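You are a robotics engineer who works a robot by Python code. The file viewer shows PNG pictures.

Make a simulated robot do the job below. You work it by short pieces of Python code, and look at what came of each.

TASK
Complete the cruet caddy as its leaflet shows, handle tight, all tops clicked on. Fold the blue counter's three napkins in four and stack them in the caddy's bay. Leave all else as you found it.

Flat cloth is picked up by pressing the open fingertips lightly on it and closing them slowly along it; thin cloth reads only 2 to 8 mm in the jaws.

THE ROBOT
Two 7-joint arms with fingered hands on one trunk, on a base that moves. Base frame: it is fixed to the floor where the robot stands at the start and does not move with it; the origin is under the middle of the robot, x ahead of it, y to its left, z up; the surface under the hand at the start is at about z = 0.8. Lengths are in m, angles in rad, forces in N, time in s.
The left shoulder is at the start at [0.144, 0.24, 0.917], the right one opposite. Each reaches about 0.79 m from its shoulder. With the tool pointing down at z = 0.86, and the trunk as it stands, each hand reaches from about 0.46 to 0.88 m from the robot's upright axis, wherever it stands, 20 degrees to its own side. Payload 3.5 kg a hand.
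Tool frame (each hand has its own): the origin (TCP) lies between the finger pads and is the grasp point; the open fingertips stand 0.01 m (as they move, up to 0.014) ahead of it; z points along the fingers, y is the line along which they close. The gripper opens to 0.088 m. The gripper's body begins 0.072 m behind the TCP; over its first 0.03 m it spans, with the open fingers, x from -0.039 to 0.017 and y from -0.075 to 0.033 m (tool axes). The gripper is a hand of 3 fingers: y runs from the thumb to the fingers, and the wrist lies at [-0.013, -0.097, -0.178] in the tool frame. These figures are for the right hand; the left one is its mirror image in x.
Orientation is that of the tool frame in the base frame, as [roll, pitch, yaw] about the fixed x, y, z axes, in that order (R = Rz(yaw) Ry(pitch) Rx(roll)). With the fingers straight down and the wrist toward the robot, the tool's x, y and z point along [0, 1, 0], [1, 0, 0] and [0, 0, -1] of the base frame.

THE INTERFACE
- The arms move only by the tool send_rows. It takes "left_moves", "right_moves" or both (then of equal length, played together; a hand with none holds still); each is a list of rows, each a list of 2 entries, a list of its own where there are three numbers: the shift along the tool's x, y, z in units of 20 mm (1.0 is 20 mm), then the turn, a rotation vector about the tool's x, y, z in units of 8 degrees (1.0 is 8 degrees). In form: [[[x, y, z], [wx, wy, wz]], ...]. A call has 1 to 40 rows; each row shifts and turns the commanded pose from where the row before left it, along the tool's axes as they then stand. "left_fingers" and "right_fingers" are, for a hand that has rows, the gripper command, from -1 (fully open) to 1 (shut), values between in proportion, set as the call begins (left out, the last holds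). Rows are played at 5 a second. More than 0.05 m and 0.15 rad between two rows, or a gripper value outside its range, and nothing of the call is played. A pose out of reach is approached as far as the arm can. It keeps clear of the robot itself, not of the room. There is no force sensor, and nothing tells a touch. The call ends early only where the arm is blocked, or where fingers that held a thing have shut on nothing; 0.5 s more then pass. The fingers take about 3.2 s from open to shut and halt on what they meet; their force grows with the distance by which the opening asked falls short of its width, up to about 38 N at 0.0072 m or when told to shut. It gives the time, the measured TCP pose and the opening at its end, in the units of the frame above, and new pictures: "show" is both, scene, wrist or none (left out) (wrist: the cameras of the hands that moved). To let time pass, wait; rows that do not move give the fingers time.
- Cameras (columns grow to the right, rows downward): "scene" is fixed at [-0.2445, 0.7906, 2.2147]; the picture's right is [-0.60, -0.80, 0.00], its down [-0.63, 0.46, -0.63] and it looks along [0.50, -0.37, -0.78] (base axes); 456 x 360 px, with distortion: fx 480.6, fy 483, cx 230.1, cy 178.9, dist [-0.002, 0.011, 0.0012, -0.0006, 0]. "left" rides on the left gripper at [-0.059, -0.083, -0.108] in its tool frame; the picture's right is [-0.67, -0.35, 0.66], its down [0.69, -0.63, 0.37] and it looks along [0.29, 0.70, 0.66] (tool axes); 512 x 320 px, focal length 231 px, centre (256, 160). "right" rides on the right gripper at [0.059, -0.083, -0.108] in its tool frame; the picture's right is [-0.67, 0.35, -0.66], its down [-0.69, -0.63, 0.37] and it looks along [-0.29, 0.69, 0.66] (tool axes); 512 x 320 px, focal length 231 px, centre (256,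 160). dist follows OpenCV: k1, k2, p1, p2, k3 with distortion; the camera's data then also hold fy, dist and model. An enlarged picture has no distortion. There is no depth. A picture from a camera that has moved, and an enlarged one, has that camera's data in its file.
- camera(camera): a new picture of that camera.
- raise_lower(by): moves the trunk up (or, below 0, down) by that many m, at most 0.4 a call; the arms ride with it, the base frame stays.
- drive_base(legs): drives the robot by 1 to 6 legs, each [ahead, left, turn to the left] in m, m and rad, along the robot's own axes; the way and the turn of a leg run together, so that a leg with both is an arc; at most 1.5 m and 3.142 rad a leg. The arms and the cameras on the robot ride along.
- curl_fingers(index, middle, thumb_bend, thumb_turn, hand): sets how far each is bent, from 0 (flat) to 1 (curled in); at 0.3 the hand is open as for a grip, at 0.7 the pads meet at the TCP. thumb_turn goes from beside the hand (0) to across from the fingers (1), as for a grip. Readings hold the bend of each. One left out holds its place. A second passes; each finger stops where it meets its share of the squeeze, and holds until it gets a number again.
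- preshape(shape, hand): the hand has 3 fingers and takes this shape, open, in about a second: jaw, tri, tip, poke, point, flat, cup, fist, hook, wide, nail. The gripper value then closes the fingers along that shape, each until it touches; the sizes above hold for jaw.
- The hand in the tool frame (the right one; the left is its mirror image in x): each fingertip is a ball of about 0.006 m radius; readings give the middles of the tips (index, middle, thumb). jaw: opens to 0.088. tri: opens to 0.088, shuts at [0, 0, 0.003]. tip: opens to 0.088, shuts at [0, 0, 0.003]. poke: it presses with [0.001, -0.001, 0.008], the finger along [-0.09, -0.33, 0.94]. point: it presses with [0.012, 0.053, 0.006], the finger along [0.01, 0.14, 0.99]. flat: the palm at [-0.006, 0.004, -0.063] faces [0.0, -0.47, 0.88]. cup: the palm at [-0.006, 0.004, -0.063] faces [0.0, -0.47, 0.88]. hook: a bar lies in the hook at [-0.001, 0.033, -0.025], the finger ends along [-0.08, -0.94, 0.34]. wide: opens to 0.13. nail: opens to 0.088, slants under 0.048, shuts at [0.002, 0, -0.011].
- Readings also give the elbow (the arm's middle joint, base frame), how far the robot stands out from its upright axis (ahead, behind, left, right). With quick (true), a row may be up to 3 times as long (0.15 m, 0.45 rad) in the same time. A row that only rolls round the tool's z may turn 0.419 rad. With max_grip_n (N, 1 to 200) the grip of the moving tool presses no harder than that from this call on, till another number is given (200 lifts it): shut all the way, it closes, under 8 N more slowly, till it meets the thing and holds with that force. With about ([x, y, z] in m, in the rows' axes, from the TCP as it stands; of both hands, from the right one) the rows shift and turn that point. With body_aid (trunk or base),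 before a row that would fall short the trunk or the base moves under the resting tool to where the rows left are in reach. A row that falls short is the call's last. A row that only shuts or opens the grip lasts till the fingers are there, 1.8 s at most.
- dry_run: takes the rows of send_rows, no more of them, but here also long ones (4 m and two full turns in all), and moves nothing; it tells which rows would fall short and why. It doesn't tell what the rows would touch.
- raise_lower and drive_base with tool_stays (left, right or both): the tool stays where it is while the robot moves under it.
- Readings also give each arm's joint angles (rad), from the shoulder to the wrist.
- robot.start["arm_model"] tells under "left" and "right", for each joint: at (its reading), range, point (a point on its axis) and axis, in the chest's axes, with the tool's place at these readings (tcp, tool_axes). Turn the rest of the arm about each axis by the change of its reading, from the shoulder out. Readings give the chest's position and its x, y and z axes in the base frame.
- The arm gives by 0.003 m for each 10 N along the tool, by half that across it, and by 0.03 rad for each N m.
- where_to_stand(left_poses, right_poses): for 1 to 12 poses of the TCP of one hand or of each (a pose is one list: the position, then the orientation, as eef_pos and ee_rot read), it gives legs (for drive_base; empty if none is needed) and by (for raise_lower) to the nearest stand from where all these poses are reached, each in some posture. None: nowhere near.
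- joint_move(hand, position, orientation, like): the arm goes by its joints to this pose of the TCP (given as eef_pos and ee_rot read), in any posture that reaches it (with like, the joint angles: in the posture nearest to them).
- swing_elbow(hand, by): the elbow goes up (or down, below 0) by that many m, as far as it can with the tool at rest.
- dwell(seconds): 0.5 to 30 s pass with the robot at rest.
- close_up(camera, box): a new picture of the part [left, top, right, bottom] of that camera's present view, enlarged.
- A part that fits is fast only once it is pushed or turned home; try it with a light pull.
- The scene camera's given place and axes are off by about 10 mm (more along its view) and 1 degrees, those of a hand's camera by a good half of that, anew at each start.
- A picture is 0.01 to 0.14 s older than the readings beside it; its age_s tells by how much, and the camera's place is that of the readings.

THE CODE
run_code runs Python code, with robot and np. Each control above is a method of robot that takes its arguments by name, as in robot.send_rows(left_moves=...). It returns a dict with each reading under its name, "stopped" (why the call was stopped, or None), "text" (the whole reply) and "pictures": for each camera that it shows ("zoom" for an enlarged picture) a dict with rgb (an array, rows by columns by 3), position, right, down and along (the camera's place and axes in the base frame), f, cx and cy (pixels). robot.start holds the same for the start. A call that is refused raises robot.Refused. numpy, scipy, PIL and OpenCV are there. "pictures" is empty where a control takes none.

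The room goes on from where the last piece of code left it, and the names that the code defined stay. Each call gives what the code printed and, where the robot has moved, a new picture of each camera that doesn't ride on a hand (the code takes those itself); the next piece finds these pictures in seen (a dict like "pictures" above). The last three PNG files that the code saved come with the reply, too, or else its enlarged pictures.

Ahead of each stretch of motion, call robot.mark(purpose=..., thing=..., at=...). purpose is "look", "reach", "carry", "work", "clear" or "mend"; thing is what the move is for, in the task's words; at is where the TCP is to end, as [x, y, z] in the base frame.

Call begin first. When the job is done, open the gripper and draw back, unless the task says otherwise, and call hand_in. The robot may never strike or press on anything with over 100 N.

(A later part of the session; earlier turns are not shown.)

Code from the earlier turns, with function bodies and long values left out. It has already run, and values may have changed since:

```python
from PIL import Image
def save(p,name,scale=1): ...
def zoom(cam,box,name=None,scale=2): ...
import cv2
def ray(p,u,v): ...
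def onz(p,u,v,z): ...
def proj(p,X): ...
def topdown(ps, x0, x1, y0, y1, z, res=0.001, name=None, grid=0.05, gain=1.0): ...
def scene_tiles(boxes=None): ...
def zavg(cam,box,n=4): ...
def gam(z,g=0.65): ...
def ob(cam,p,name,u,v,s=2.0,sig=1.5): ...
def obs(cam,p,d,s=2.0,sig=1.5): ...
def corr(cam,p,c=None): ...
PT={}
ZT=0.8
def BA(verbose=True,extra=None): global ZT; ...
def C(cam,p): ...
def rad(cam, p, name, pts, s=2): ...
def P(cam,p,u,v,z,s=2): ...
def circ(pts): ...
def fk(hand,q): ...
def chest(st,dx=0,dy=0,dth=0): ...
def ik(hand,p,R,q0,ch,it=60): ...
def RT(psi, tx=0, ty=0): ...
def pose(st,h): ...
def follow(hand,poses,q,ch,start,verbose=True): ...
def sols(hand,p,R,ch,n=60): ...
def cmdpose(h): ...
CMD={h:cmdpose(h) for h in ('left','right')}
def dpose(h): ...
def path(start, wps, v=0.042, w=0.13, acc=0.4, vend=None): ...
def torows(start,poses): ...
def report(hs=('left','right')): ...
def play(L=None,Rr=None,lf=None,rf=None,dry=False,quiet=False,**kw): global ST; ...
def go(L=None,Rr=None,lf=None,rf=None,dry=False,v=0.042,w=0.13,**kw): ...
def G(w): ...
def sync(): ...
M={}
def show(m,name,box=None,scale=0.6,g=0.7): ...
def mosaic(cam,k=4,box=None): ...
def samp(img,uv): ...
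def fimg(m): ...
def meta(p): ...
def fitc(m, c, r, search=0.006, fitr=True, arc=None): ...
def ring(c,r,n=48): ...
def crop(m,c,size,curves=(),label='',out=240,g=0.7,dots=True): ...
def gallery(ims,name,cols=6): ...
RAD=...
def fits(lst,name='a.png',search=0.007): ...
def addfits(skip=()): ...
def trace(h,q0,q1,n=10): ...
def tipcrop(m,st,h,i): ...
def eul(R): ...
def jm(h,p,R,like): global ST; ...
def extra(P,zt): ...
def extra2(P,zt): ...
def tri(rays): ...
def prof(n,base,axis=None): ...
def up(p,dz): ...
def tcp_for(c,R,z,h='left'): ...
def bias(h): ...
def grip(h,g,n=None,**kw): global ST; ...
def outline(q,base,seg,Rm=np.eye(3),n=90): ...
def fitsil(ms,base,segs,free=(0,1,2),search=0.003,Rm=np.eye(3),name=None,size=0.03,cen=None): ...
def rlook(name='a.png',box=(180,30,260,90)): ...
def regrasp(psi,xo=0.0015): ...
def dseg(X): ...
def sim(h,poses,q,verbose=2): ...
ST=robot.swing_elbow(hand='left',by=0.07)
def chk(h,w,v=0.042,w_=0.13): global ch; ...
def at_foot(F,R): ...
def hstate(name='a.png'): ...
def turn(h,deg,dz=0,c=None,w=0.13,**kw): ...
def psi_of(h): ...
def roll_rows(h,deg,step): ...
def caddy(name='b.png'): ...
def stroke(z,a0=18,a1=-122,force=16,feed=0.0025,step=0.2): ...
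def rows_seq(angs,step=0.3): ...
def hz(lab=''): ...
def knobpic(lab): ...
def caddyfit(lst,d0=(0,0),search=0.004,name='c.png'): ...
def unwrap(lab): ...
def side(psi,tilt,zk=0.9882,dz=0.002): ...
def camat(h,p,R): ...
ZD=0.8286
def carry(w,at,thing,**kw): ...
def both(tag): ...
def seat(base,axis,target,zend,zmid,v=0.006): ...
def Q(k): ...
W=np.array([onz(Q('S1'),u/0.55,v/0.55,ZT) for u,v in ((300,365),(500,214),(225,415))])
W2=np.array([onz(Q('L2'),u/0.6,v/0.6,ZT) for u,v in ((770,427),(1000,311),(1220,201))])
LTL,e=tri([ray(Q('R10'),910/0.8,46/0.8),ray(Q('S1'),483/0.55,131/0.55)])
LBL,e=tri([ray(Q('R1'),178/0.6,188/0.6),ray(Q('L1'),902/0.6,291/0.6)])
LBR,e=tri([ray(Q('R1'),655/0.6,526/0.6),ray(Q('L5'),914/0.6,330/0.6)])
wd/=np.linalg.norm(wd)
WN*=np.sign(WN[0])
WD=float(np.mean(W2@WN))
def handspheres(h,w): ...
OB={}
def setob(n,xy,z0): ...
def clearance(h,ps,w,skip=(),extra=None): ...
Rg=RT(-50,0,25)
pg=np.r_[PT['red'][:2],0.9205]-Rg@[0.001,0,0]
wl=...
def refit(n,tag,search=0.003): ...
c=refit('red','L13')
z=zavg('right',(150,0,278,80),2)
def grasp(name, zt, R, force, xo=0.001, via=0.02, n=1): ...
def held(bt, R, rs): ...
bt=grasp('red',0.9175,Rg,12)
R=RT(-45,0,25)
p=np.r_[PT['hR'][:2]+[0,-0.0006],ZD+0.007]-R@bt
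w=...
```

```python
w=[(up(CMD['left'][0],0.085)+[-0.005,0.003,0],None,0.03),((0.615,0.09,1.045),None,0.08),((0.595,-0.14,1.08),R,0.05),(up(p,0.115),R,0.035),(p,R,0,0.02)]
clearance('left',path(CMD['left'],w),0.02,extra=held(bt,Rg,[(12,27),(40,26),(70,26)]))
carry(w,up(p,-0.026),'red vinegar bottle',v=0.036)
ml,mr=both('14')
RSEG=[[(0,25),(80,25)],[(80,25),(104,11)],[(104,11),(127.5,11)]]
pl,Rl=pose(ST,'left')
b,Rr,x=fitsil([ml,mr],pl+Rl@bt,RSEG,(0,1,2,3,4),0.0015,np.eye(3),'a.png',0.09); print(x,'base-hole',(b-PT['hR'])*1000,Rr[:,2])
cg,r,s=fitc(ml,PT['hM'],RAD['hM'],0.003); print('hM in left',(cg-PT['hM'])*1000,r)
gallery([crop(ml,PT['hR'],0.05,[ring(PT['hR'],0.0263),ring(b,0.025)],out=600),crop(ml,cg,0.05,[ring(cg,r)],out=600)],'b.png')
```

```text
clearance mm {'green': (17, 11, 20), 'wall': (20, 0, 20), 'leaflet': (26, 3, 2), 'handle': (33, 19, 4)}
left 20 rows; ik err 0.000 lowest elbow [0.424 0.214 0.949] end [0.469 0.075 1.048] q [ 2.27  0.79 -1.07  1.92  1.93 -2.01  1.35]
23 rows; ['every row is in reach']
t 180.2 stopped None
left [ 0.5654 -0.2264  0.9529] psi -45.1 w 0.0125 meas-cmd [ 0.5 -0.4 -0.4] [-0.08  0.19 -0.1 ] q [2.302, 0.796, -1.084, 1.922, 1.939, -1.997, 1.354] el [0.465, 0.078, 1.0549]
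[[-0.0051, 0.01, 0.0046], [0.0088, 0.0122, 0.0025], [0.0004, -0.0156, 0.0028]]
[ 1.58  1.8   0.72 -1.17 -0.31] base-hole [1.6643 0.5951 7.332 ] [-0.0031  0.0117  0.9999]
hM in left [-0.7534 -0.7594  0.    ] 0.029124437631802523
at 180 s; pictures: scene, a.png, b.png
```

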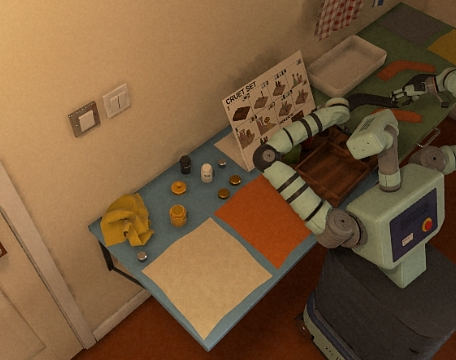

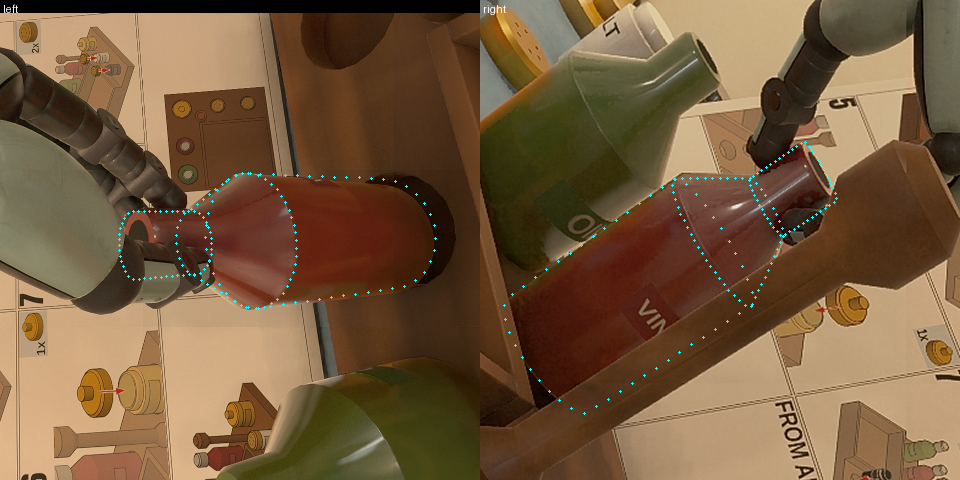

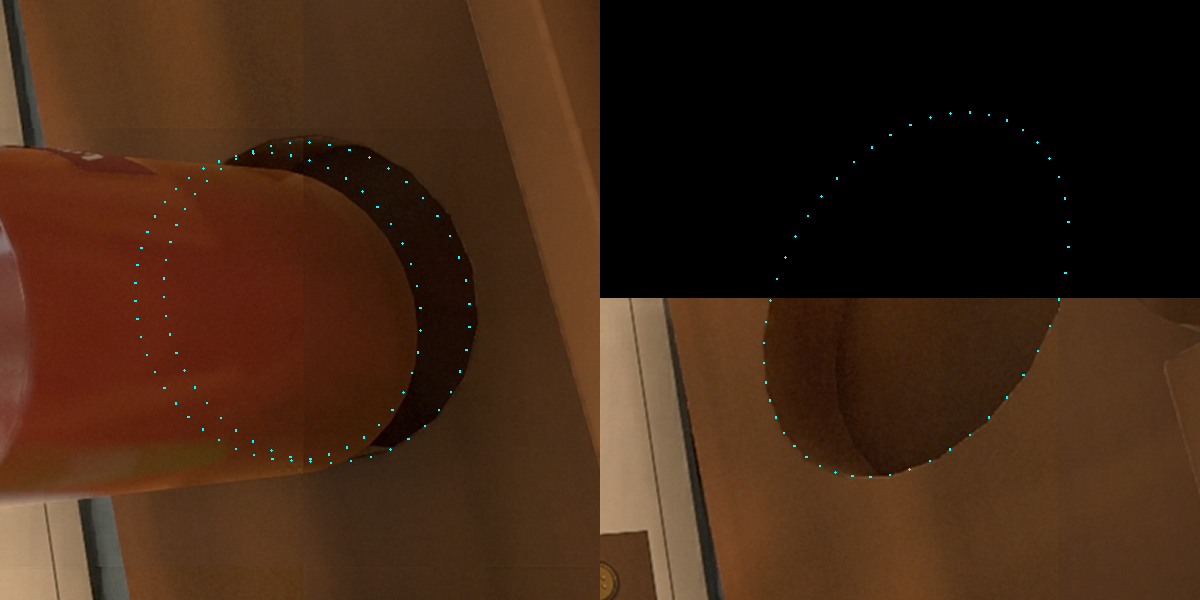

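```python
ZF=0.8102
seat(b,Rr[:,2],PT['hR']+[-0.0007,-0.0009,0],ZF+0.0003,ZD+0.003,0.008)
ml,mr=both('15'); pl,Rl=pose(ST,'left')
b,Rr,x=fitsil([ml,mr],np.r_[PT['hR'][:2],ZF],[[(22,24.7),(80,24.7)]]+RSEG[1:],(0,1,2,3,4),0.0015,np.eye(3),'a.png',0.09); print('base-hole',(b-PT['hR'])*1000,Rr[:,2])
setob('red',PT['hR'],ZF)
# plan to the silver cap by the leaflet
Rg=RT(20); pg=np.r_[PT['capR'][:2],ZT+0.0125]-Rg@[0.001,0,0.003]
wl=[(up(CMD['left'][0],0.06),None,0.035),((0.56,0.0,1.0),RT(-5,0,8),0.08),(up(pg,0.11)+[-0.03,0.005,0],Rg,0.05),(up(pg,0.045),Rg,0,0.025)]
for psi in (20,0,-20,-35,45):
    Rg=RT(psi); wl[2]=(wl[2][0],Rg,0.05); wl[3]=(wl[3][0],Rg,0,0.025); print(psi)
    chk('left',wl+[(pg,Rg)]); clearance('left',path(CMD['left'],wl+[(pg,Rg)]),0.05,skip=('capR',))
```

```text
t 181.4 stopped None
left [ 0.5638 -0.2285  0.9281] psi -45.0 w 0.0125 meas-cmd [0.9 0.3 0.2] [-0.02  0.17  0.02] q [2.271, 0.784, -1.115, 1.96, 1.892, -1.983, 1.384] el [0.47, 0.076, 1.044]
[[-0.0051, 0.01, 0.0046], [0.0088, 0.0122, 0.0025], [0.0004, -0.0156, 0.0028]]
base-hole [ -2.3411   1.1779 -15.2188] [ 0.0055 -0.0193  0.9998]
20
left 17 rows; ik err 0.000 lowest elbow [0.384 0.248 0.984] end [0.384 0.248 0.984] q [ 1.87  1.4  -1.24  1.77  1.62 -1.61  1.7 ]
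clearance mm {'red': (10, 0, 10), 'leaflet': (16, 16, 15), 'handle': (28, 0, 4), 'gB': (32, 16, 11)}
0
left 17 rows; ik err 0.000 lowest elbow [0.368 0.262 0.972] end [0.368 0.262 0.972] q [ 1.74  1.46 -1.1   1.75  1.65 -1.37  1.2 ]
clearance mm {'red': (10, 0, 10), 'leaflet': (21, 10, 2), 'gB': (27, 16, 11), 'handle': (28, 0, 4)}
-20
left 17 rows; ik err 0.000 lowest elbow [0.363 0.268 0.961] end [0.363 0.268 0.961] q [ 1.64  1.46 -0.98  1.67  1.84 -1.25  0.65]
clearance mm {'red': (10, 0, 10), 'leaflet': (11, 10, 2), 'handle': (28, 0, 4), 'gB': (29, 16, 11), 'salt': (33, 16, 13)}
-35
left 17 rows; ik err 0.000 lowest elbow [0.367 0.266 0.95 ] end [0.367 0.266 0.95 ] q [ 1.58  1.43 -0.9   1.57  2.04 -1.27  0.26]
clearance mm {'leaflet': (8, 10, 1), 'red': (10, 0, 10), 'salt': (24, 16, 13), 'handle': (28, 0, 4), 'gB': (34, 16, 11)}
45
left 20 rows; ik err 0.000 lowest elbow [0.41  0.218 1.002] end [0.41  0.218 1.002] q [ 2.03  1.29 -1.44  1.7   1.76 -1.91  2.27]
clearance mm {'leaflet': (-15, 19, 18), 'red': (10, 0, 10), 'handle': (28, 0, 4), 'salt': (28, 19, 8)}
at 181 s; pictures: scene, a.png
```

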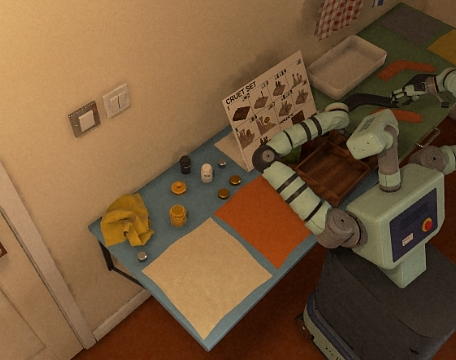

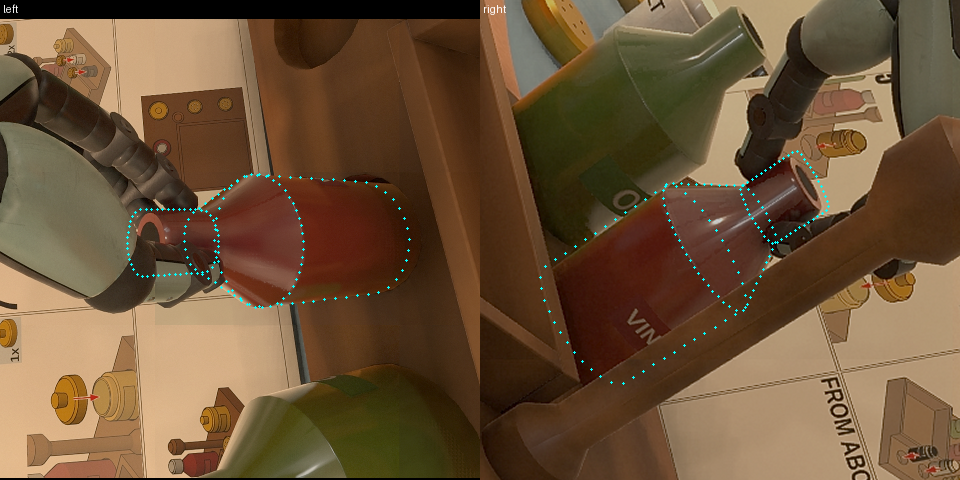

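```python
robot.mark(purpose='clear',thing='red vinegar bottle',at=[float(a) for a in up(CMD['left'][0],0.06)])
play([CMD['left']],lf=G(0.044),quiet=True); sync()
Rg=RT(3); pg=np.r_[PT['capR'][:2],ZT+0.0125]-Rg@[0.001,0,0.003]
wl=[(up(CMD['left'][0],0.06),None,0.035),((0.55,0.02,1.0),RT(-5,0,8),0.08),(up(pg,0.11)+[-0.035,0.015,0],Rg,0.05),(up(pg,0.042),Rg,0,0.025)]
chk('left',wl); clearance('left',path(CMD['left'],wl),0.05)
robot.mark(purpose='reach',thing='silver bottle cap',at=[float(a) for a in pg])
if go(L=wl,dry=True): go(L=wl,lf=G(0.05))
c=refit('capR','L16')
def mouths(name='b.png'):
    M['Rm']=mosaic('right',6,(170,0,2,2)); M['Sm']=mosaic('scene',6,(228,60,2,2)); ims=[]
    for n,hn,hh in (('green','hG',0.127),('red','hR',0.128)):
        g=np.r_[PT[hn][:2],ZF+hh]; rs=[]
        for k in ('Rm','Sm'):
            c,r,s=fitc(M[k],g,0.0068,0.005,False); rs.append(ray(Q(k),*proj(Q(k),c))); ims.append(crop(M[k],c,0.02,[ring(c,r,24)],n,out=360))
        X,e=tri(rs); print(n,X,e,'vs hole',((X-g)*1000).round(1)); PT[n+'M']=X
    gallery(ims,name,4)
mouths()
```

```text
left 15 rows; ik err 0.000 lowest elbow [0.371 0.257 0.989] end [0.371 0.257 0.989] q [ 1.85  1.45 -1.11  1.72  1.74 -1.5   1.26]
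clearance mm {'red': (10, 0, 10), 'capR': (28, 14, 10), 'handle': (28, 0, 4), 'leaflet': (28, 14, 14)}
15 rows; ['every row is in reach']
t 186.4 stopped None
left [0.6971 0.0819 0.859 ] psi 3.2 w 0.0504 meas-cmd [ 0.2  0.6 -0.1] [0.1  0.21 0.22] q [1.84, 1.452, -1.08, 1.737, 1.749, -1.531, 1.279] el [0.37, 0.26, 0.988]
capR shift [ 0.3 -0.3  0. ] r 12.5
green [ 0.5528 -0.1418  0.9382] [0.0001, 0.0001] vs hole [ 1.1 -1.4  1. ]
red [ 0.5674 -0.2228  0.9381] [0.0002, 0.0002] vs hole [ 1.   1.1 -0.1]
at 186 s; pictures: scene, a.png, b.png
```

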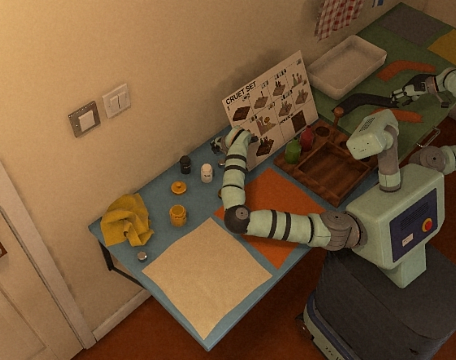

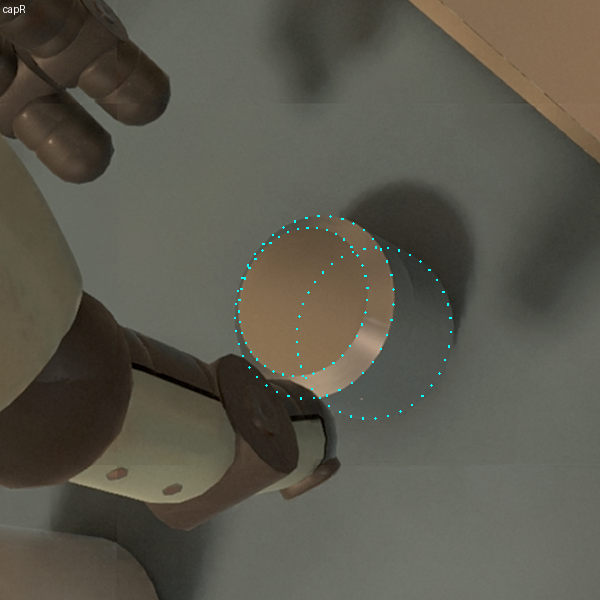

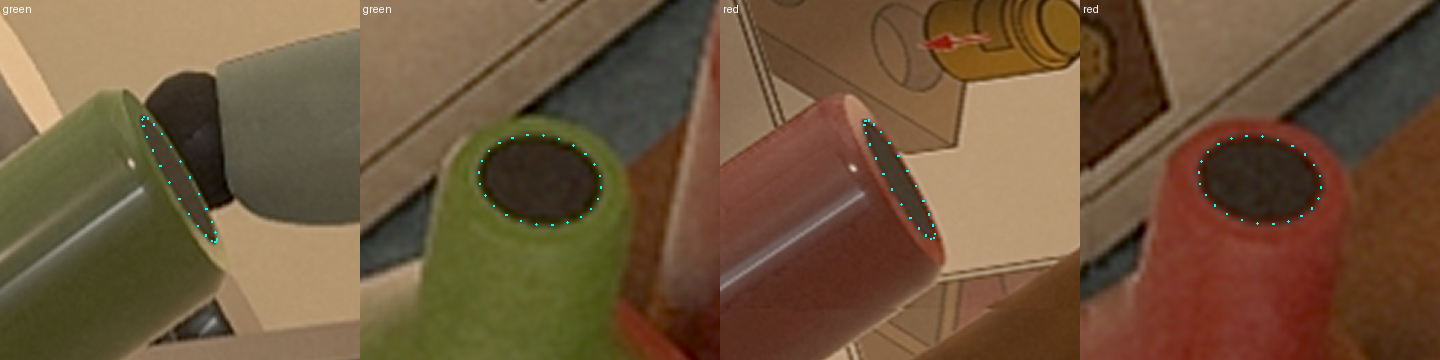

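```python
PT['capR']=(PT['capR']+c)/2
bt=grasp('capR',ZT+0.0125,Rg,12); OB.pop('capR')
CAPSEG=[[(0,15.5),(20,15.5),(23,12.5)]]
R=RT(-15); tgt=PT['redM']+[-0.0005,-0.0008,0]; p=up(tgt,0.006)-R@bt
w=[(up(CMD['left'][0],0.08)+[-0.01,0.004,0],None,0.04),((0.575,0.06,0.985),None,0.08),((0.56,-0.14,0.998),R,0.05),(up(p,0.028),R,0.02),(p,R,0,0.012)]
clearance('left',path(CMD['left'],w),0.028,extra=held(bt,Rg,[(11,16)]),skip=('red',))
carry(w,up(p,-0.024),'silver bottle cap')
def hover(seg,tgt,bt,size=0.04,rbox=(170,0,2,2)):
    ml=mosaic('left',4,(192,120,2,2)); mr=mosaic('right',6,rbox); pl,Rl=pose(ST,'left'); M['hl'],M['hr']=ml,mr
    b,Rr,x=fitsil([ml,mr],pl+Rl@bt,seg,(0,1,2,3,4),0.0015,np.eye(3),'a.png',size); print(x,'base-target',((b-tgt)*1000).round(1),Rr[:,2]); return b,Rr
b,Rr=hover(CAPSEG,PT['redM'],bt)
bb,_,x=fitsil([M['hl']],up(PT['redM'],-0.128),RSEG[1:],(0,1),0.0015,name='b.png',size=0.05); print('bottle in left',x)
```

```text
left 4 rows; ik err 0.000 lowest elbow [0.371 0.261 0.972] end [0.371 0.261 0.972] q [ 1.74  1.44 -1.1   1.76  1.64 -1.42  1.28]
thing in tool before closing [0.7 0.  2.8]
t 189.9 stopped None
left [0.6974 0.0805 0.8169] psi 3.2 w 0.0229 meas-cmd [ 0.5 -0.  -0.2] [0.11 0.1  0.22] q [1.749, 1.447, -1.094, 1.775, 1.644, -1.436, 1.299] el [0.37, 0.263, 0.973]
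[[-0.0047, 0.0174, 0.0026], [0.0103, 0.017, 0.0044], [0.0001, -0.0198, 0.003]]
clearance mm {'leaflet': (30, 2, 4)}
left 15 rows; ik err 0.000 lowest elbow [0.37  0.261 0.975] end [0.456 0.09  1.068] q [ 2.34  0.86 -1.15  1.84  2.06 -1.93  1.89]
15 rows; ['every row is in reach']
t 193.9 stopped None
left [ 0.5674 -0.2248  0.9599] psi -14.9 w 0.0229 meas-cmd [0.6 0.5 0.4] [-0.05 -0.2   0.11] q [2.382, 0.869, -1.183, 1.847, 2.065, -1.902, 1.885] el [0.451, 0.093, 1.077]
[[-0.0057, 0.017, 0.003], [0.0094, 0.0175, 0.0036], [0.0001, -0.0198, 0.003]]
[-0.51 -0.78  0.49 -1.69 -2.93] base-target [-0.4 -1.1  6.9] [-0.0293  0.0169  0.9994]
bottle in left [1.39 1.05]
at 194 s; pictures: scene, a.png, b.png
```

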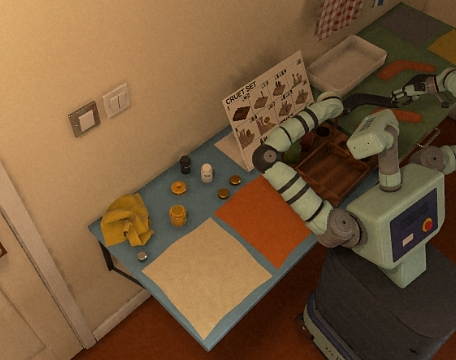

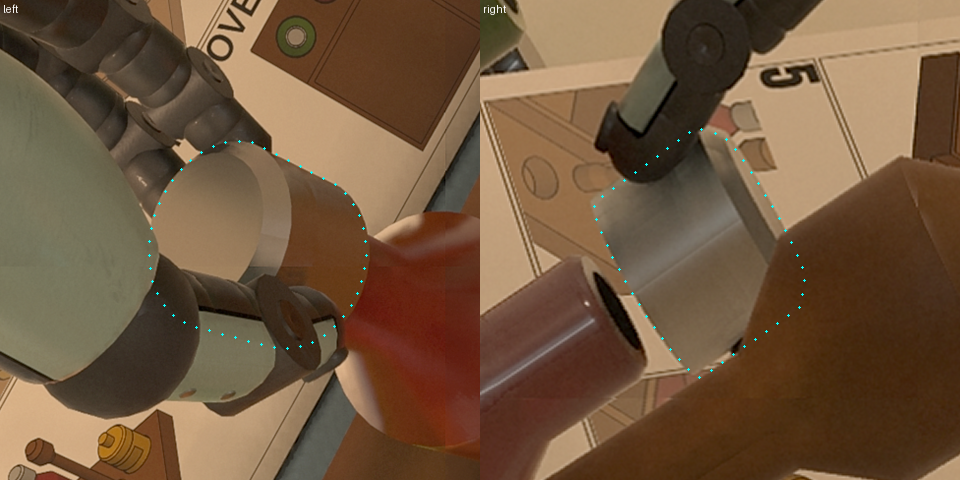

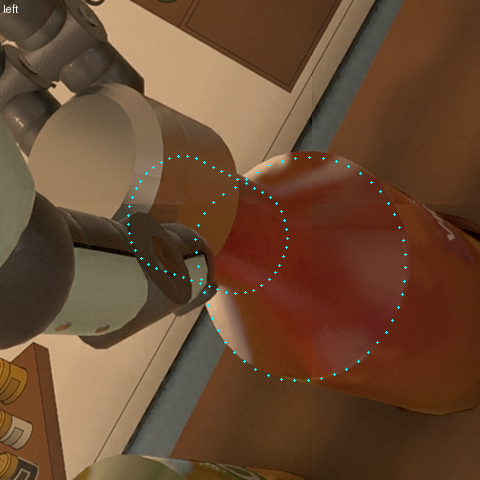

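```python
def capz(seg,xy,z,size=0.04,name='a.png',rbox=(170,0,2,2)):
    mr=mosaic('right',6,rbox); ml=mosaic('left',4,(192,120,2,2))
    b,Rr,x=fitsil([mr,ml],np.r_[xy[:2],z],seg,(0,1,2),0.002,np.eye(3),name,size); print('cap base',b,'rel',((b-xy)*1000).round(1)); return b
def down(dz,dxy=(0,0),v=0.005):
    pc,Rc=CMD['left']; w=[(pc+[dxy[0],dxy[1],-dz],Rc,0,v)]
    if np.any(dxy): w=[(pc+[dxy[0],dxy[1],-min(0.004,dz/2)],Rc,0.001,v)]+w
    go(L=w,quiet=True); print('z',ST['left_eef_pos'][2],'meas-cmd',dpose('left')[0],ST['left_fingertips'],ST['stopped']); return bias('left')[2]
b0=bias('left')[2]; z0=pose(ST,'left')[0][2]; zb=b[2]
robot.mark(purpose='work',thing='silver cap on the vinegar bottle',at=[float(a) for a in up(p,-0.026)])
f=down(0.014,(0.0003,0.0006))
if f-b0<0.0012: f=down(0.009)
for i in range(3):
    if f-b0<0.0012: f=down(0.002)
b=capz(CAPSEG,PT['redM'],zb+pose(ST,'left')[0][2]-z0)
```

```text
z 0.9464 meas-cmd [0.8 1.  0.9] [[-0.0057, 0.017, 0.003], [0.0094, 0.0175, 0.0036], [0.0001, -0.0198, 0.003]] None
z 0.9396 meas-cmd [0.6 0.7 3.1] [[-0.0057, 0.017, 0.003], [0.0094, 0.0175, 0.0036], [0.0001, -0.0198, 0.003]] None
cap base [ 0.5679 -0.2226  0.925 ] rel [  0.4   0.2 -13.1]
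at 196 s; pictures: scene, a.png
```

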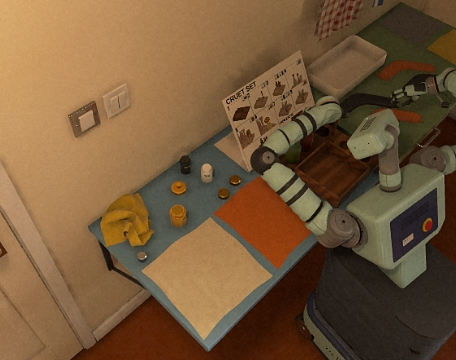

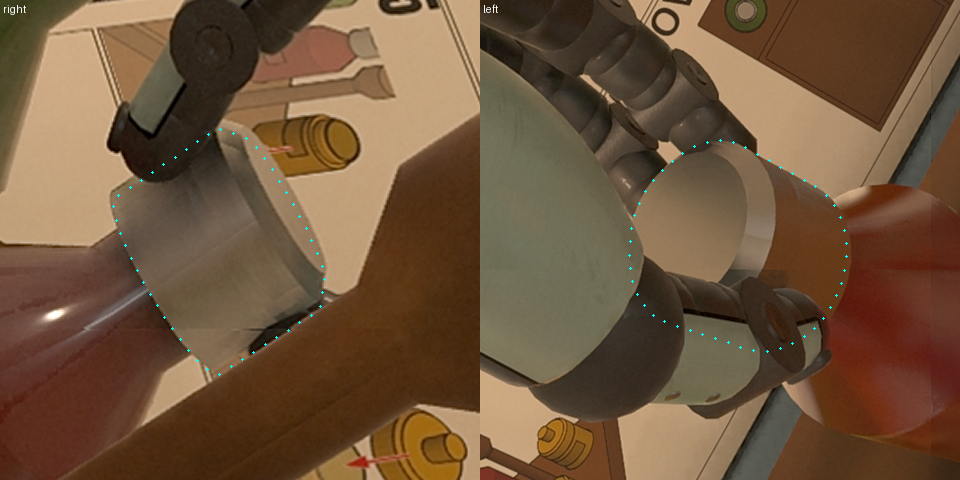

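```python
def topfit(r,xy,z,name='b.png',rbox=(170,0,2,2),size=0.03,lab=''):
    mr=mosaic('right',6,rbox); TL.append(crop(mr,np.r_[xy[:2],z],size,[ring(np.r_[xy[:2],z],r,24)],lab,out=480)); gallery(TL[-6:],name,3); return mr
TL=[]
def letgo_up(wopen,ztcp,xy=None):
    pc,Rc=CMD['left']; b=bias('left'); pm=pose(ST,'left')[0]
    p0=np.r_[pc[:2],pm[2]]; p1=np.r_[(pc[:2] if xy is None else xy[:2]),ztcp]
    play([(p0,Rc)]*6+path((p0,Rc),[(np.r_[p0[:2],ztcp-0.002],Rc,0.004),(p1,Rc,0,0.012)]),lf=G(wopen),quiet=True)
def press(xy,ztop,steps=(0.009,0.015)):
    pc,Rc=CMD['left']; b0=bias('left')[2]; zc=ztop+0.009; out=[]
    for s in steps:
        go(L=[(np.r_[pc[:2],zc-s-b0],Rc,0,0.004)],quiet=True); z=ST['left_eef_pos'][2]; out.append(z)
        print('cmd depth %.1f  sank %.1f mm  force %.0f N'%(s*1000,(zc-z)*1000,(bias('left')[2]-b0)/0.0003),ST['left_fingertips'],dpose('left')[0],ST['stopped'])
    return out
R=CMD['left'][1]; xy=PT['redM']-R@[0.001,0.002,0]-np.r_[0.0006,0.0004,0]
letgo_up(0.046,0.965,xy)
mr=topfit(0.0125,PT['redM'],0.948,lab='loose')
play([CMD['left']],lf=G(0.002))
print(ST['left_fingertips'])
press(PT['redM'],0.948,(0.006,0.011))
mr=topfit(0.0125,PT['redM'],0.948,lab='pressed')
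```

```text
t 200.1 stopped None
left [ 0.5655 -0.2233  0.9656] psi -14.9 w 0.002 meas-cmd [0.9 0.4 0.6] [-0.05 -0.2   0.11] q [2.4, 0.878, -1.189, 1.845, 2.08, -1.902, 1.88] el [0.448, 0.095, 1.082]
[[-0.0054, 0.0068, 0.0023], [0.0088, 0.0064, 0.0023], [-0.0002, -0.0068, 0.0027]]
cmd depth 6.0  sank -0.6 mm  force 22 N [[-0.0054, 0.0068, 0.0023], [0.0088, 0.0064, 0.0023], [-0.0002, -0.0075, 0.0033]] [0.1 0.8 7.2] None
cmd depth 11.0  sank 0.0 mm  force 37 N [[-0.0045, 0.0059, 0.0029], [0.0086, 0.0066, 0.0028], [-0.0003, -0.009, 0.0016]] [ 1.   0.2 11.6] None
at 202 s; pictures: scene, b.png
```

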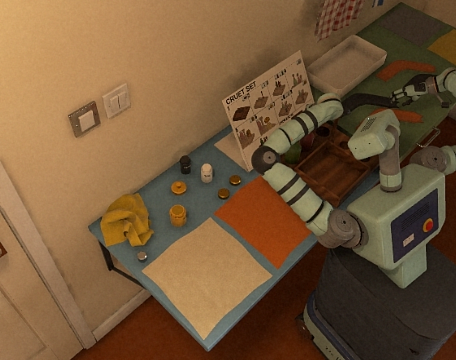

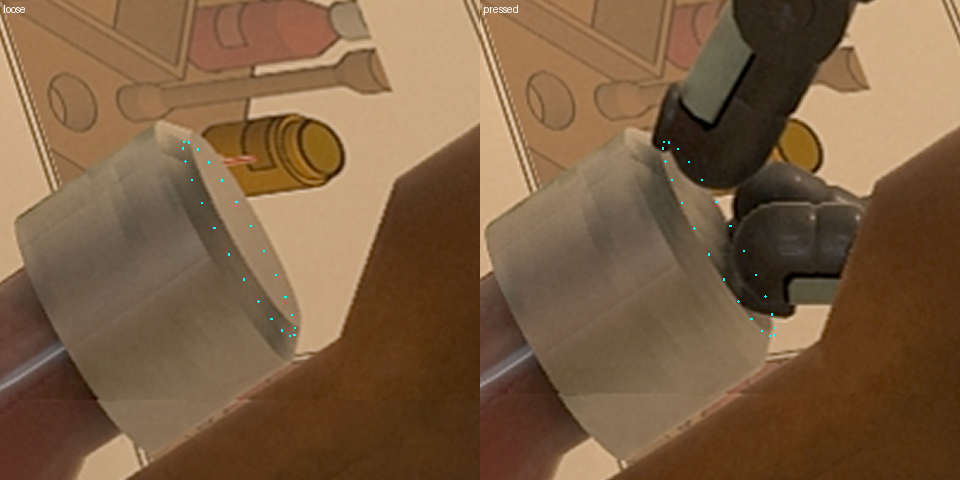

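```python
def press_more(dz,b0=0.0006):
    pc,Rc=CMD['left']; z0=ST['left_eef_pos'][2]
    go(L=[(up(pc,-dz),Rc,0,0.003)],quiet=True); z=ST['left_eef_pos'][2]
    print('z %.4f sank %.1f mm  force %.0f N'%(z,(z0-z)*1000,(bias('left')[2]-b0)/0.0003),ST['left_fingertips'],dpose('left')[0],ST['stopped'])
press_more(0.004)
mr=topfit(0.0125,PT['redM'],0.948,lab='50N')
z=zavg('right',(150,0,278,80),2); save(gam(z),'a.png',1.5)
```

```text
z 0.9571 sank -0.1 mm  force 50 N [[-0.0045, 0.0059, 0.0029], [0.0094, 0.0074, 0.0026], [0.0003, -0.0078, 0.0023]] [ 0.2  0.5 15.7] None
at 203 s; pictures: scene, b.png, a.png
```

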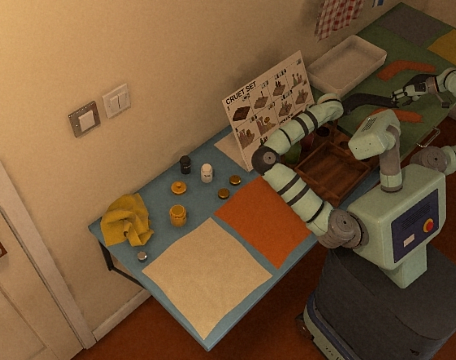

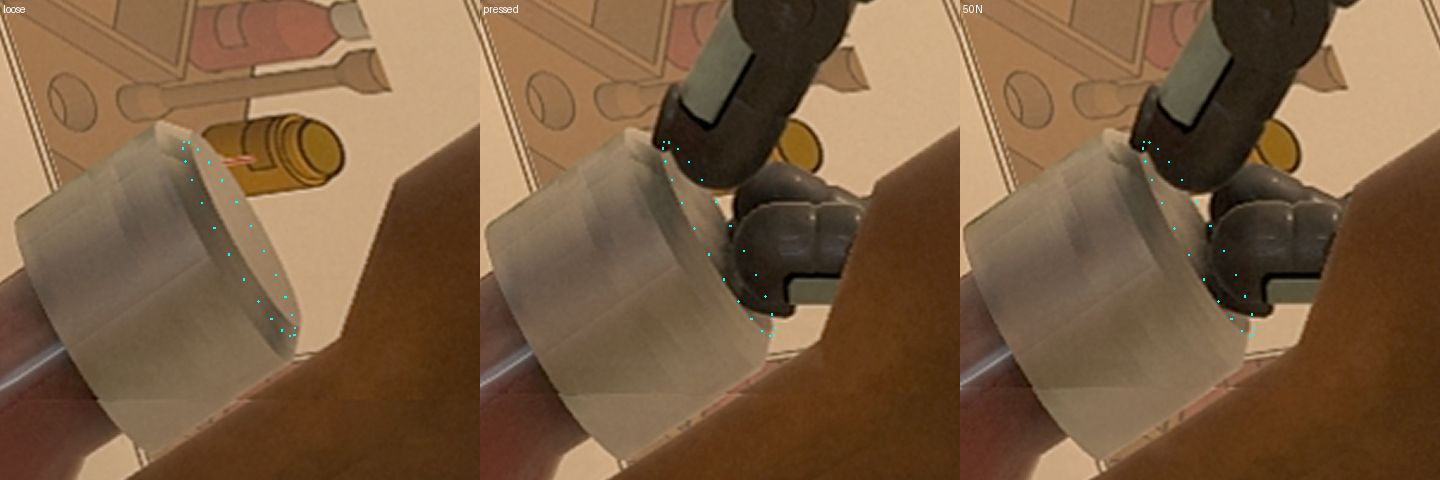

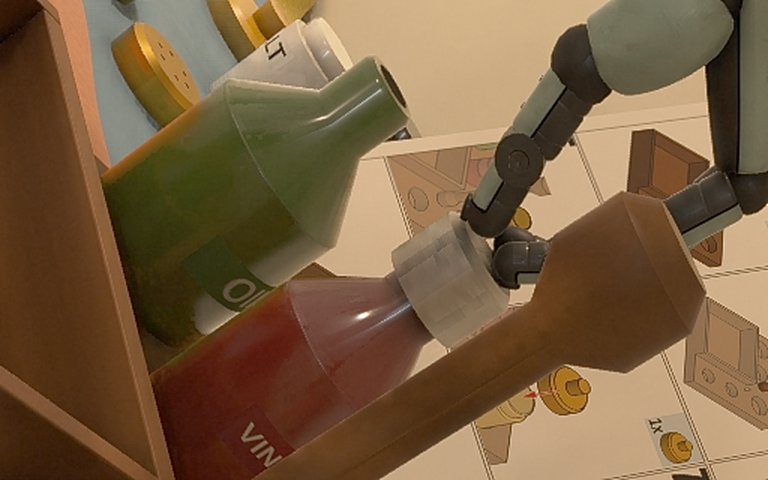

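```python
def leaflet_view(m,a0,a1,b0,b1,res=0.00012):
    q=corr(m['cam'],meta(m)); e1=(LBR-LBL)/np.linalg.norm(LBR-LBL); e2=(LTL-LBL)/np.linalg.norm(LTL-LBL)
    A,B=np.meshgrid(np.arange(a0,a1,res),np.arange(b1,b0,-res)); X=LBL+A[...,None]*e1+B[...,None]*e2
    uv=(proj(q,X)-0.5).astype(np.float32); return Image.fromarray((255*(cv2.remap(m['rgb'],uv[...,0],uv[...,1],cv2.INTER_CUBIC)/255.)**0.7).astype(np.uint8))
leaflet_view(M['R1'],0.005,0.21,0.10,0.20,0.00016).save('a.png')
leaflet_view(M['L5'],0.30,0.42,0.18,0.29,0.00014).save('b.png')
leaflet_view(M['R1'],0.04,0.18,0.005,0.105,0.00014).save('c.png')
```

```text
at 203 s; pictures: a.png, b.png, c.png
```

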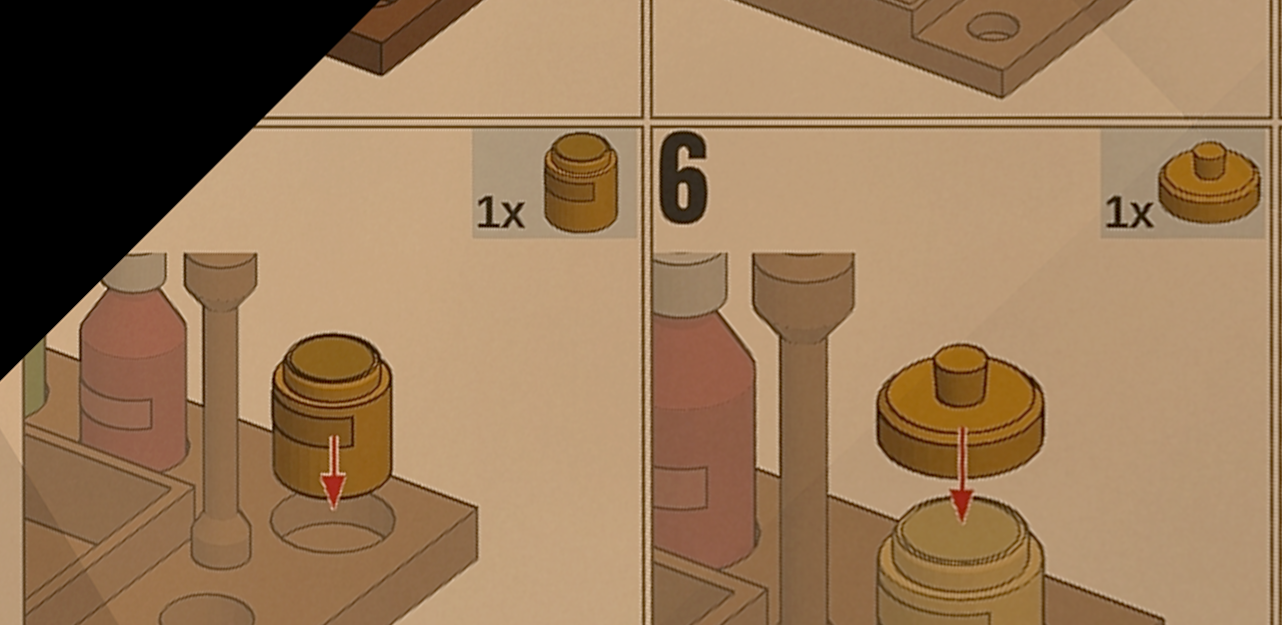

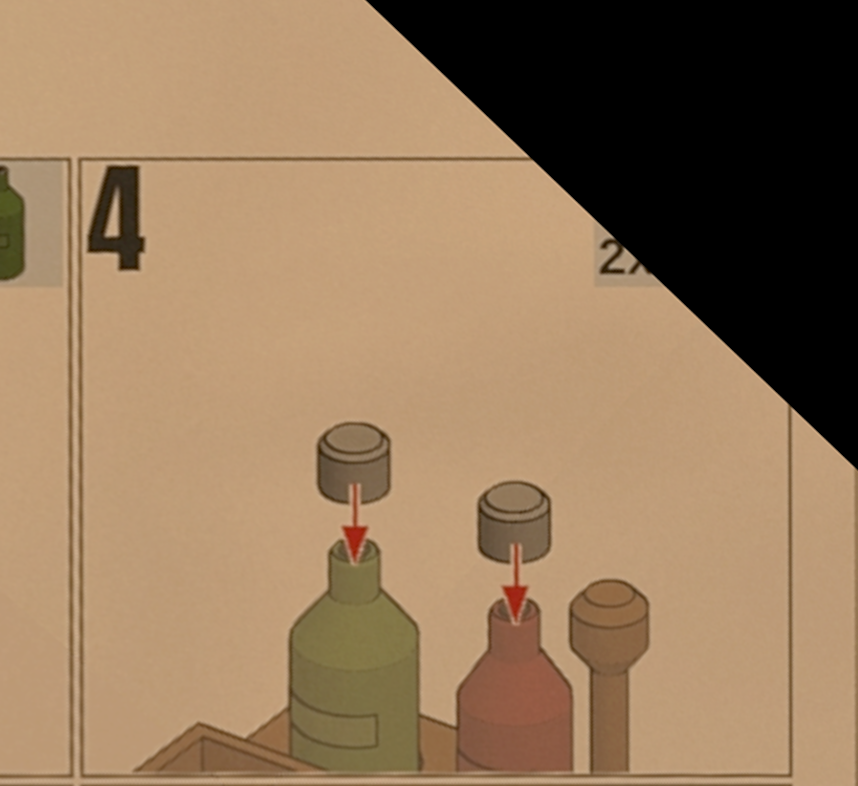

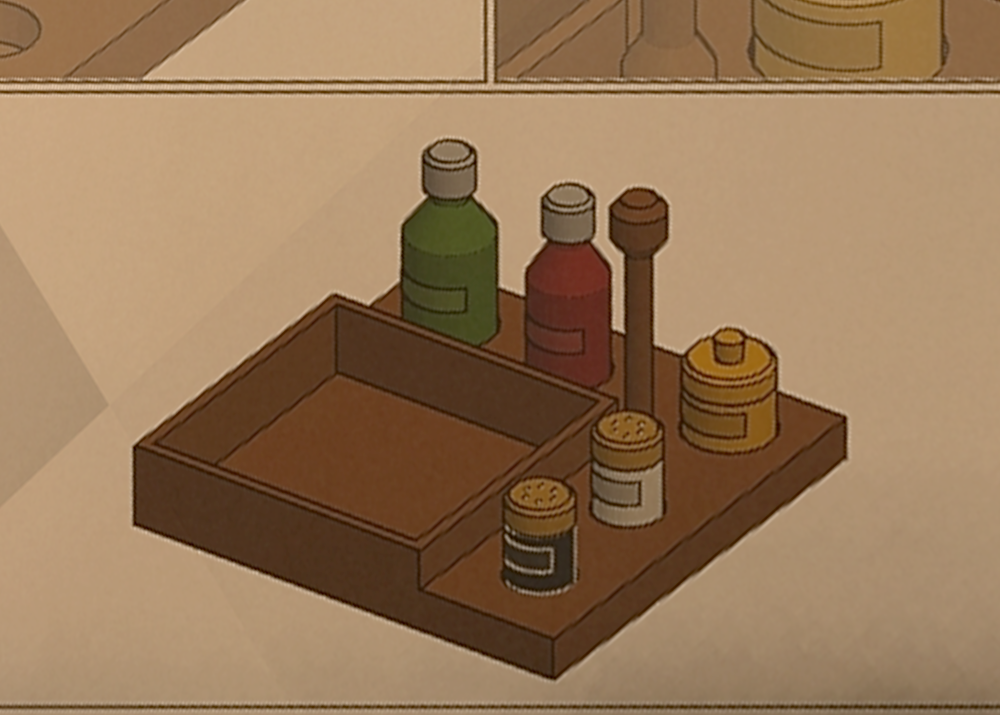

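```python
def pulltest(xy,ztop,zt,wopen,force,lift=0.006,b0=np.array([0.0006,0.0004,0.0006]),R=None,look=None):
    pc,Rc=CMD['left']
    go(L=[(np.r_[pc[:2],ztop+0.0125],Rc,0,0.01)],quiet=True)
    play([CMD['left']],lf=G(wopen),quiet=True)
    p=np.r_[xy[:2],zt]-Rc@[0.001,0,0.003]-b0
    go(L=[(p,Rc,0,0.012)],quiet=True); play([CMD['left']],lf=1.0,max_grip_n=force,quiet=True)
    if look: look('gripped')
    go(L=[(up(p,lift),Rc,0,0.004)]); print(ST['left_fingertips'])
    if look: look('pulled')
    return p
TL.clear()
def look(lab):
    mr=mosaic('right',6,(170,0,2,2)); TL.append(crop(mr,up(PT['redM'],-0.02),0.05,[ring(up(PT['redM'],-0.047),0.0247,36),ring(up(PT['redM'],-0.013),0.0155,36)],lab,out=600)); gallery(TL,'a.png')
p=pulltest(PT['redM'],0.949,0.9375,0.048,12,look=look)
```

```text
t 209.8 stopped None
left [ 0.5673 -0.224   0.9469] psi -14.9 w 0.0251 meas-cmd [0.7 0.2 1. ] [-0.02 -0.09  0.11] q [2.353, 0.873, -1.185, 1.878, 2.032, -1.89, 1.901] el [0.454, 0.096, 1.07]
[[-0.0044, 0.0174, 0.0029], [0.01, 0.0184, 0.003], [0.0003, -0.0189, 0.0021]]
at 210 s; pictures: scene, a.png
```

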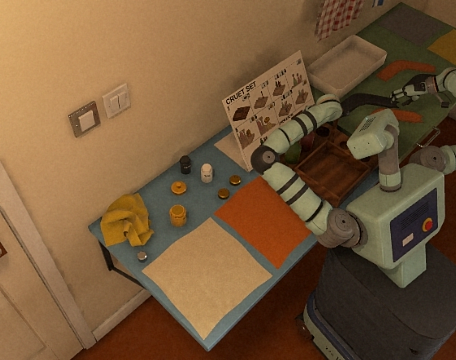

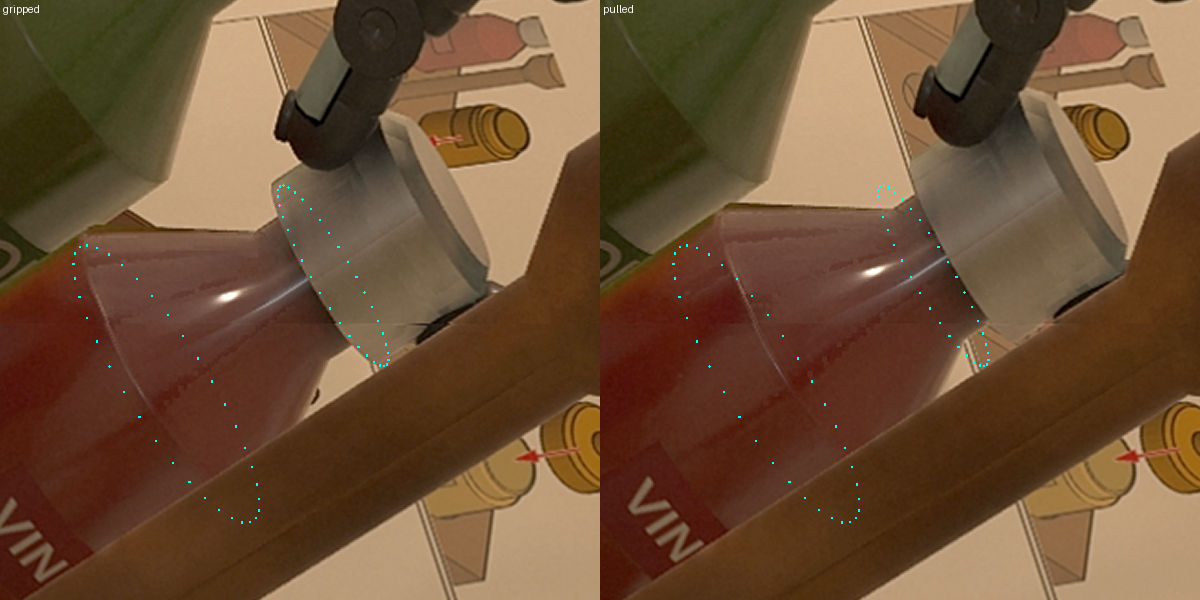

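```python
go(L=[(up(p,-0.0003),CMD['left'][1],0,0.004)],quiet=True)
robot.mark(purpose='clear',thing='silver cap on the vinegar bottle',at=[float(a) for a in up(p,0.05)])
play([CMD['left']],lf=G(0.05),quiet=True); sync()
OB['red'].append((*PT['redM'][:2],0.925,0.949,0.0155))
Rg=RT(25); pg=np.r_[PT['capL'][:2],ZT+0.0125]-Rg@[0.001,0,0.003]
wl=[(up(CMD['left'][0],0.055),None,0.035),((0.53,0.15,0.99),RT(5),0.15),(up(pg,0.11)+[0,-0.04,0],Rg,0.06),(up(pg,0.042),Rg,0,0.025)]
chk('left',wl+[(pg,Rg)]); clearance('left',path(CMD['left'],wl),0.05)
robot.mark(purpose='reach',thing='second silver bottle cap',at=[float(a) for a in pg])
if go(L=wl+[(pg,Rg)],dry=True): go(L=wl)
c=refit('capL','L17')
M['Y17']=mosaic('left',4); show(M['Y17'],'b.png')
```

```text
left 25 rows; ik err 0.000 lowest elbow [0.219 0.31  1.012] end [0.219 0.31  1.012] q [ 1.92  2.   -1.8   1.01  2.39 -0.98  0.01]
clearance mm {'red': (8, 0, 10), 'capL': (28, 22, 10)}
25 rows; ['every row is in reach']
t 217.5 stopped None
left [0.5287 0.5274 0.859 ] psi 24.9 w 0.0493 meas-cmd [ 0.2 -1.  -0.1] [ 0.04 -0.08 -0.12] q [1.936, 2.025, -1.628, 0.998, 2.311, -1.159, 0.11] el [0.213, 0.312, 1.015]
capL shift [ 1.1 -0.9  0. ] r 12.5
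at 218 s; pictures: scene, a.png, b.png
```

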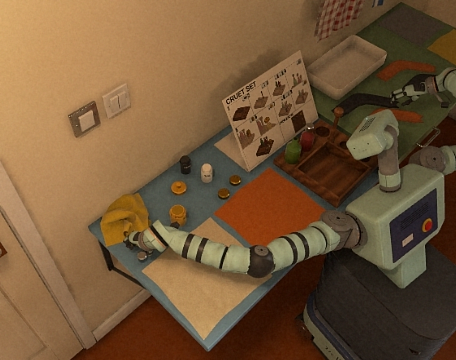

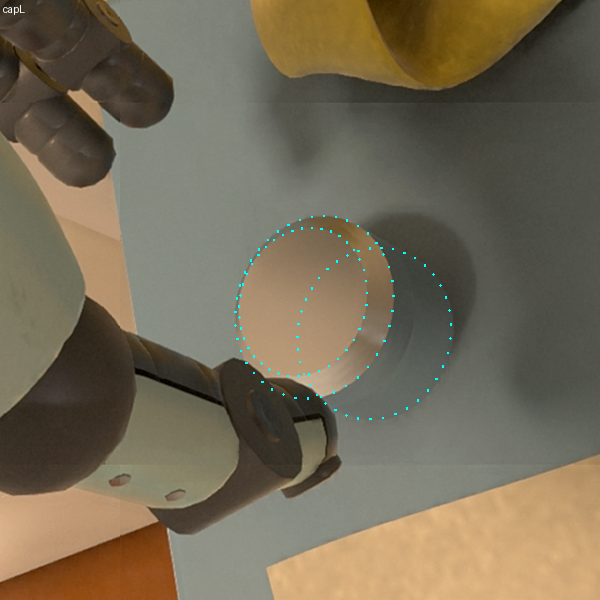

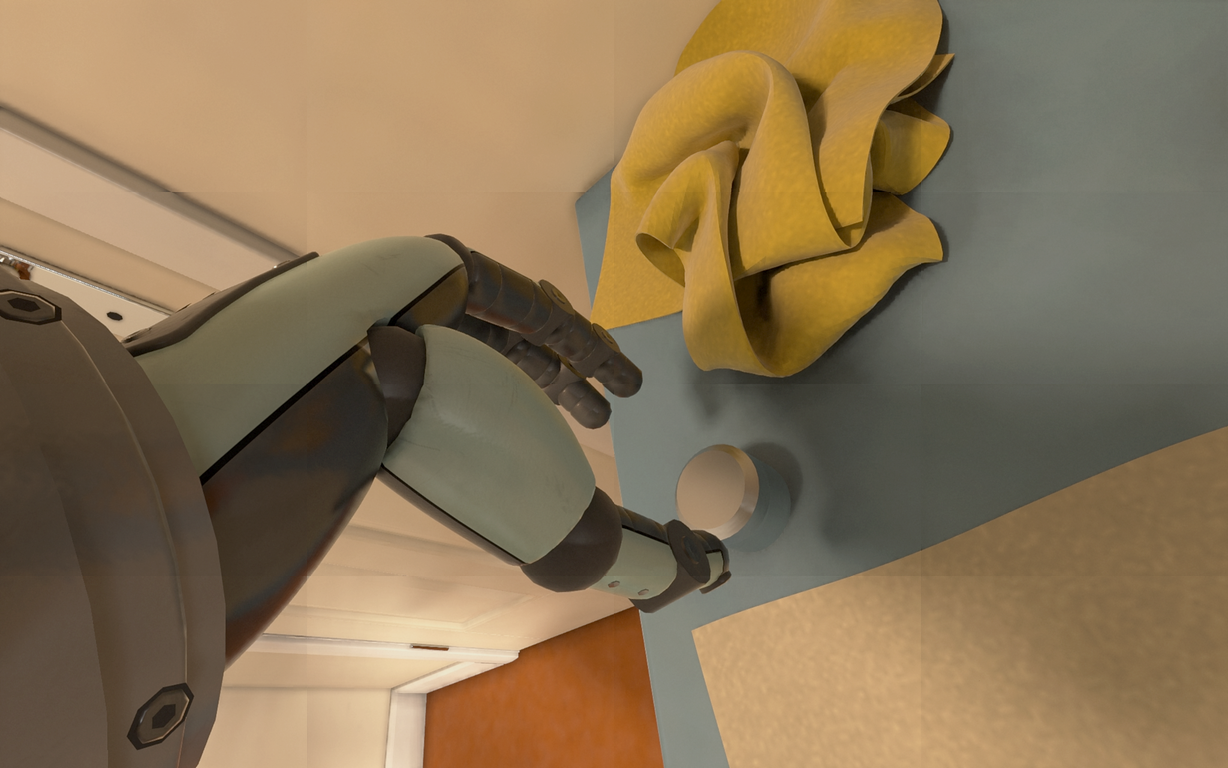

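```python
PT['capL']=c
bt=grasp('capL',ZT+0.0125,Rg,12); OB.pop('capL')
R=RT(-10); tgt=PT['greenM']+[-0.0005,-0.0004,0]; p=up(tgt,0.006)-R@bt
w=[(up(CMD['left'][0],0.09)+[-0.005,-0.02,0],None,0.05),((0.53,0.2,0.98),RT(5),0.15),(up(p,0.03),R,0.025),(p,R,0,0.012)]
clearance('left',path(CMD['left'],w),0.028,extra=held(bt,Rg,[(11,16)]),skip=('green',))
carry(w,up(p,-0.021),'second silver bottle cap')
b,Rr=hover(CAPSEG,PT['greenM'],bt)
bb,_,x=fitsil([M['hl']],up(PT['greenM'],-0.128),[[(84,27.5),(108,11)],[(30,27.5),(84,27.5)]],(0,1),0.0015,name='b.png',size=0.05); print('bottle in left',x)
```

```text
left 4 rows; ik err 0.000 lowest elbow [0.219 0.312 1.011] end [0.219 0.312 1.011] q [ 1.87  2.   -1.75  1.02  2.38 -0.98  0.02]
thing in tool before closing [ 0.4 -0.4  2.7]
t 220.4 stopped None
left [0.5297 0.5282 0.8169] psi 25.0 w 0.0231 meas-cmd [ 0.3 -0.3 -0.2] [ 0.04 -0.08 -0.01] q [1.866, 2.021, -1.726, 1.045, 2.368, -0.984, 0.031] el [0.213, 0.313, 1.012]
[[-0.0063, 0.0177, 0.0032], [0.0088, 0.0165, 0.0032], [-0.0002, -0.0196, 0.0024]]
clearance mm {}
left 21 rows; ik err 0.000 lowest elbow [0.215 0.312 1.013] end [0.431 0.161 1.057] q [ 2.27  1.1  -1.07  2.03  2.15 -2.02  1.95]
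21 rows; ['every row is in reach']
t 225.6 stopped None
left [ 0.5528 -0.1423  0.9589] psi -9.8 w 0.0231 meas-cmd [ 0.1  0.3 -0.7] [ 0.1  -0.11  0.21] q [2.361, 1.129, -1.162, 2.047, 2.147, -1.937, 1.93] el [0.421, 0.165, 1.074]
[[-0.0043, 0.016, 0.0042], [0.0105, 0.0158, 0.003], [-0.0002, -0.0196, 0.0024]]
[-0.84  0.88  1.22  4.24 -0.61] base-target [-1.2  0.8  6.6] [-0.0061 -0.0424  0.9991]
bottle in left [ 0.53 -0.01]
at 226 s; pictures: scene, a.png, b.png
```

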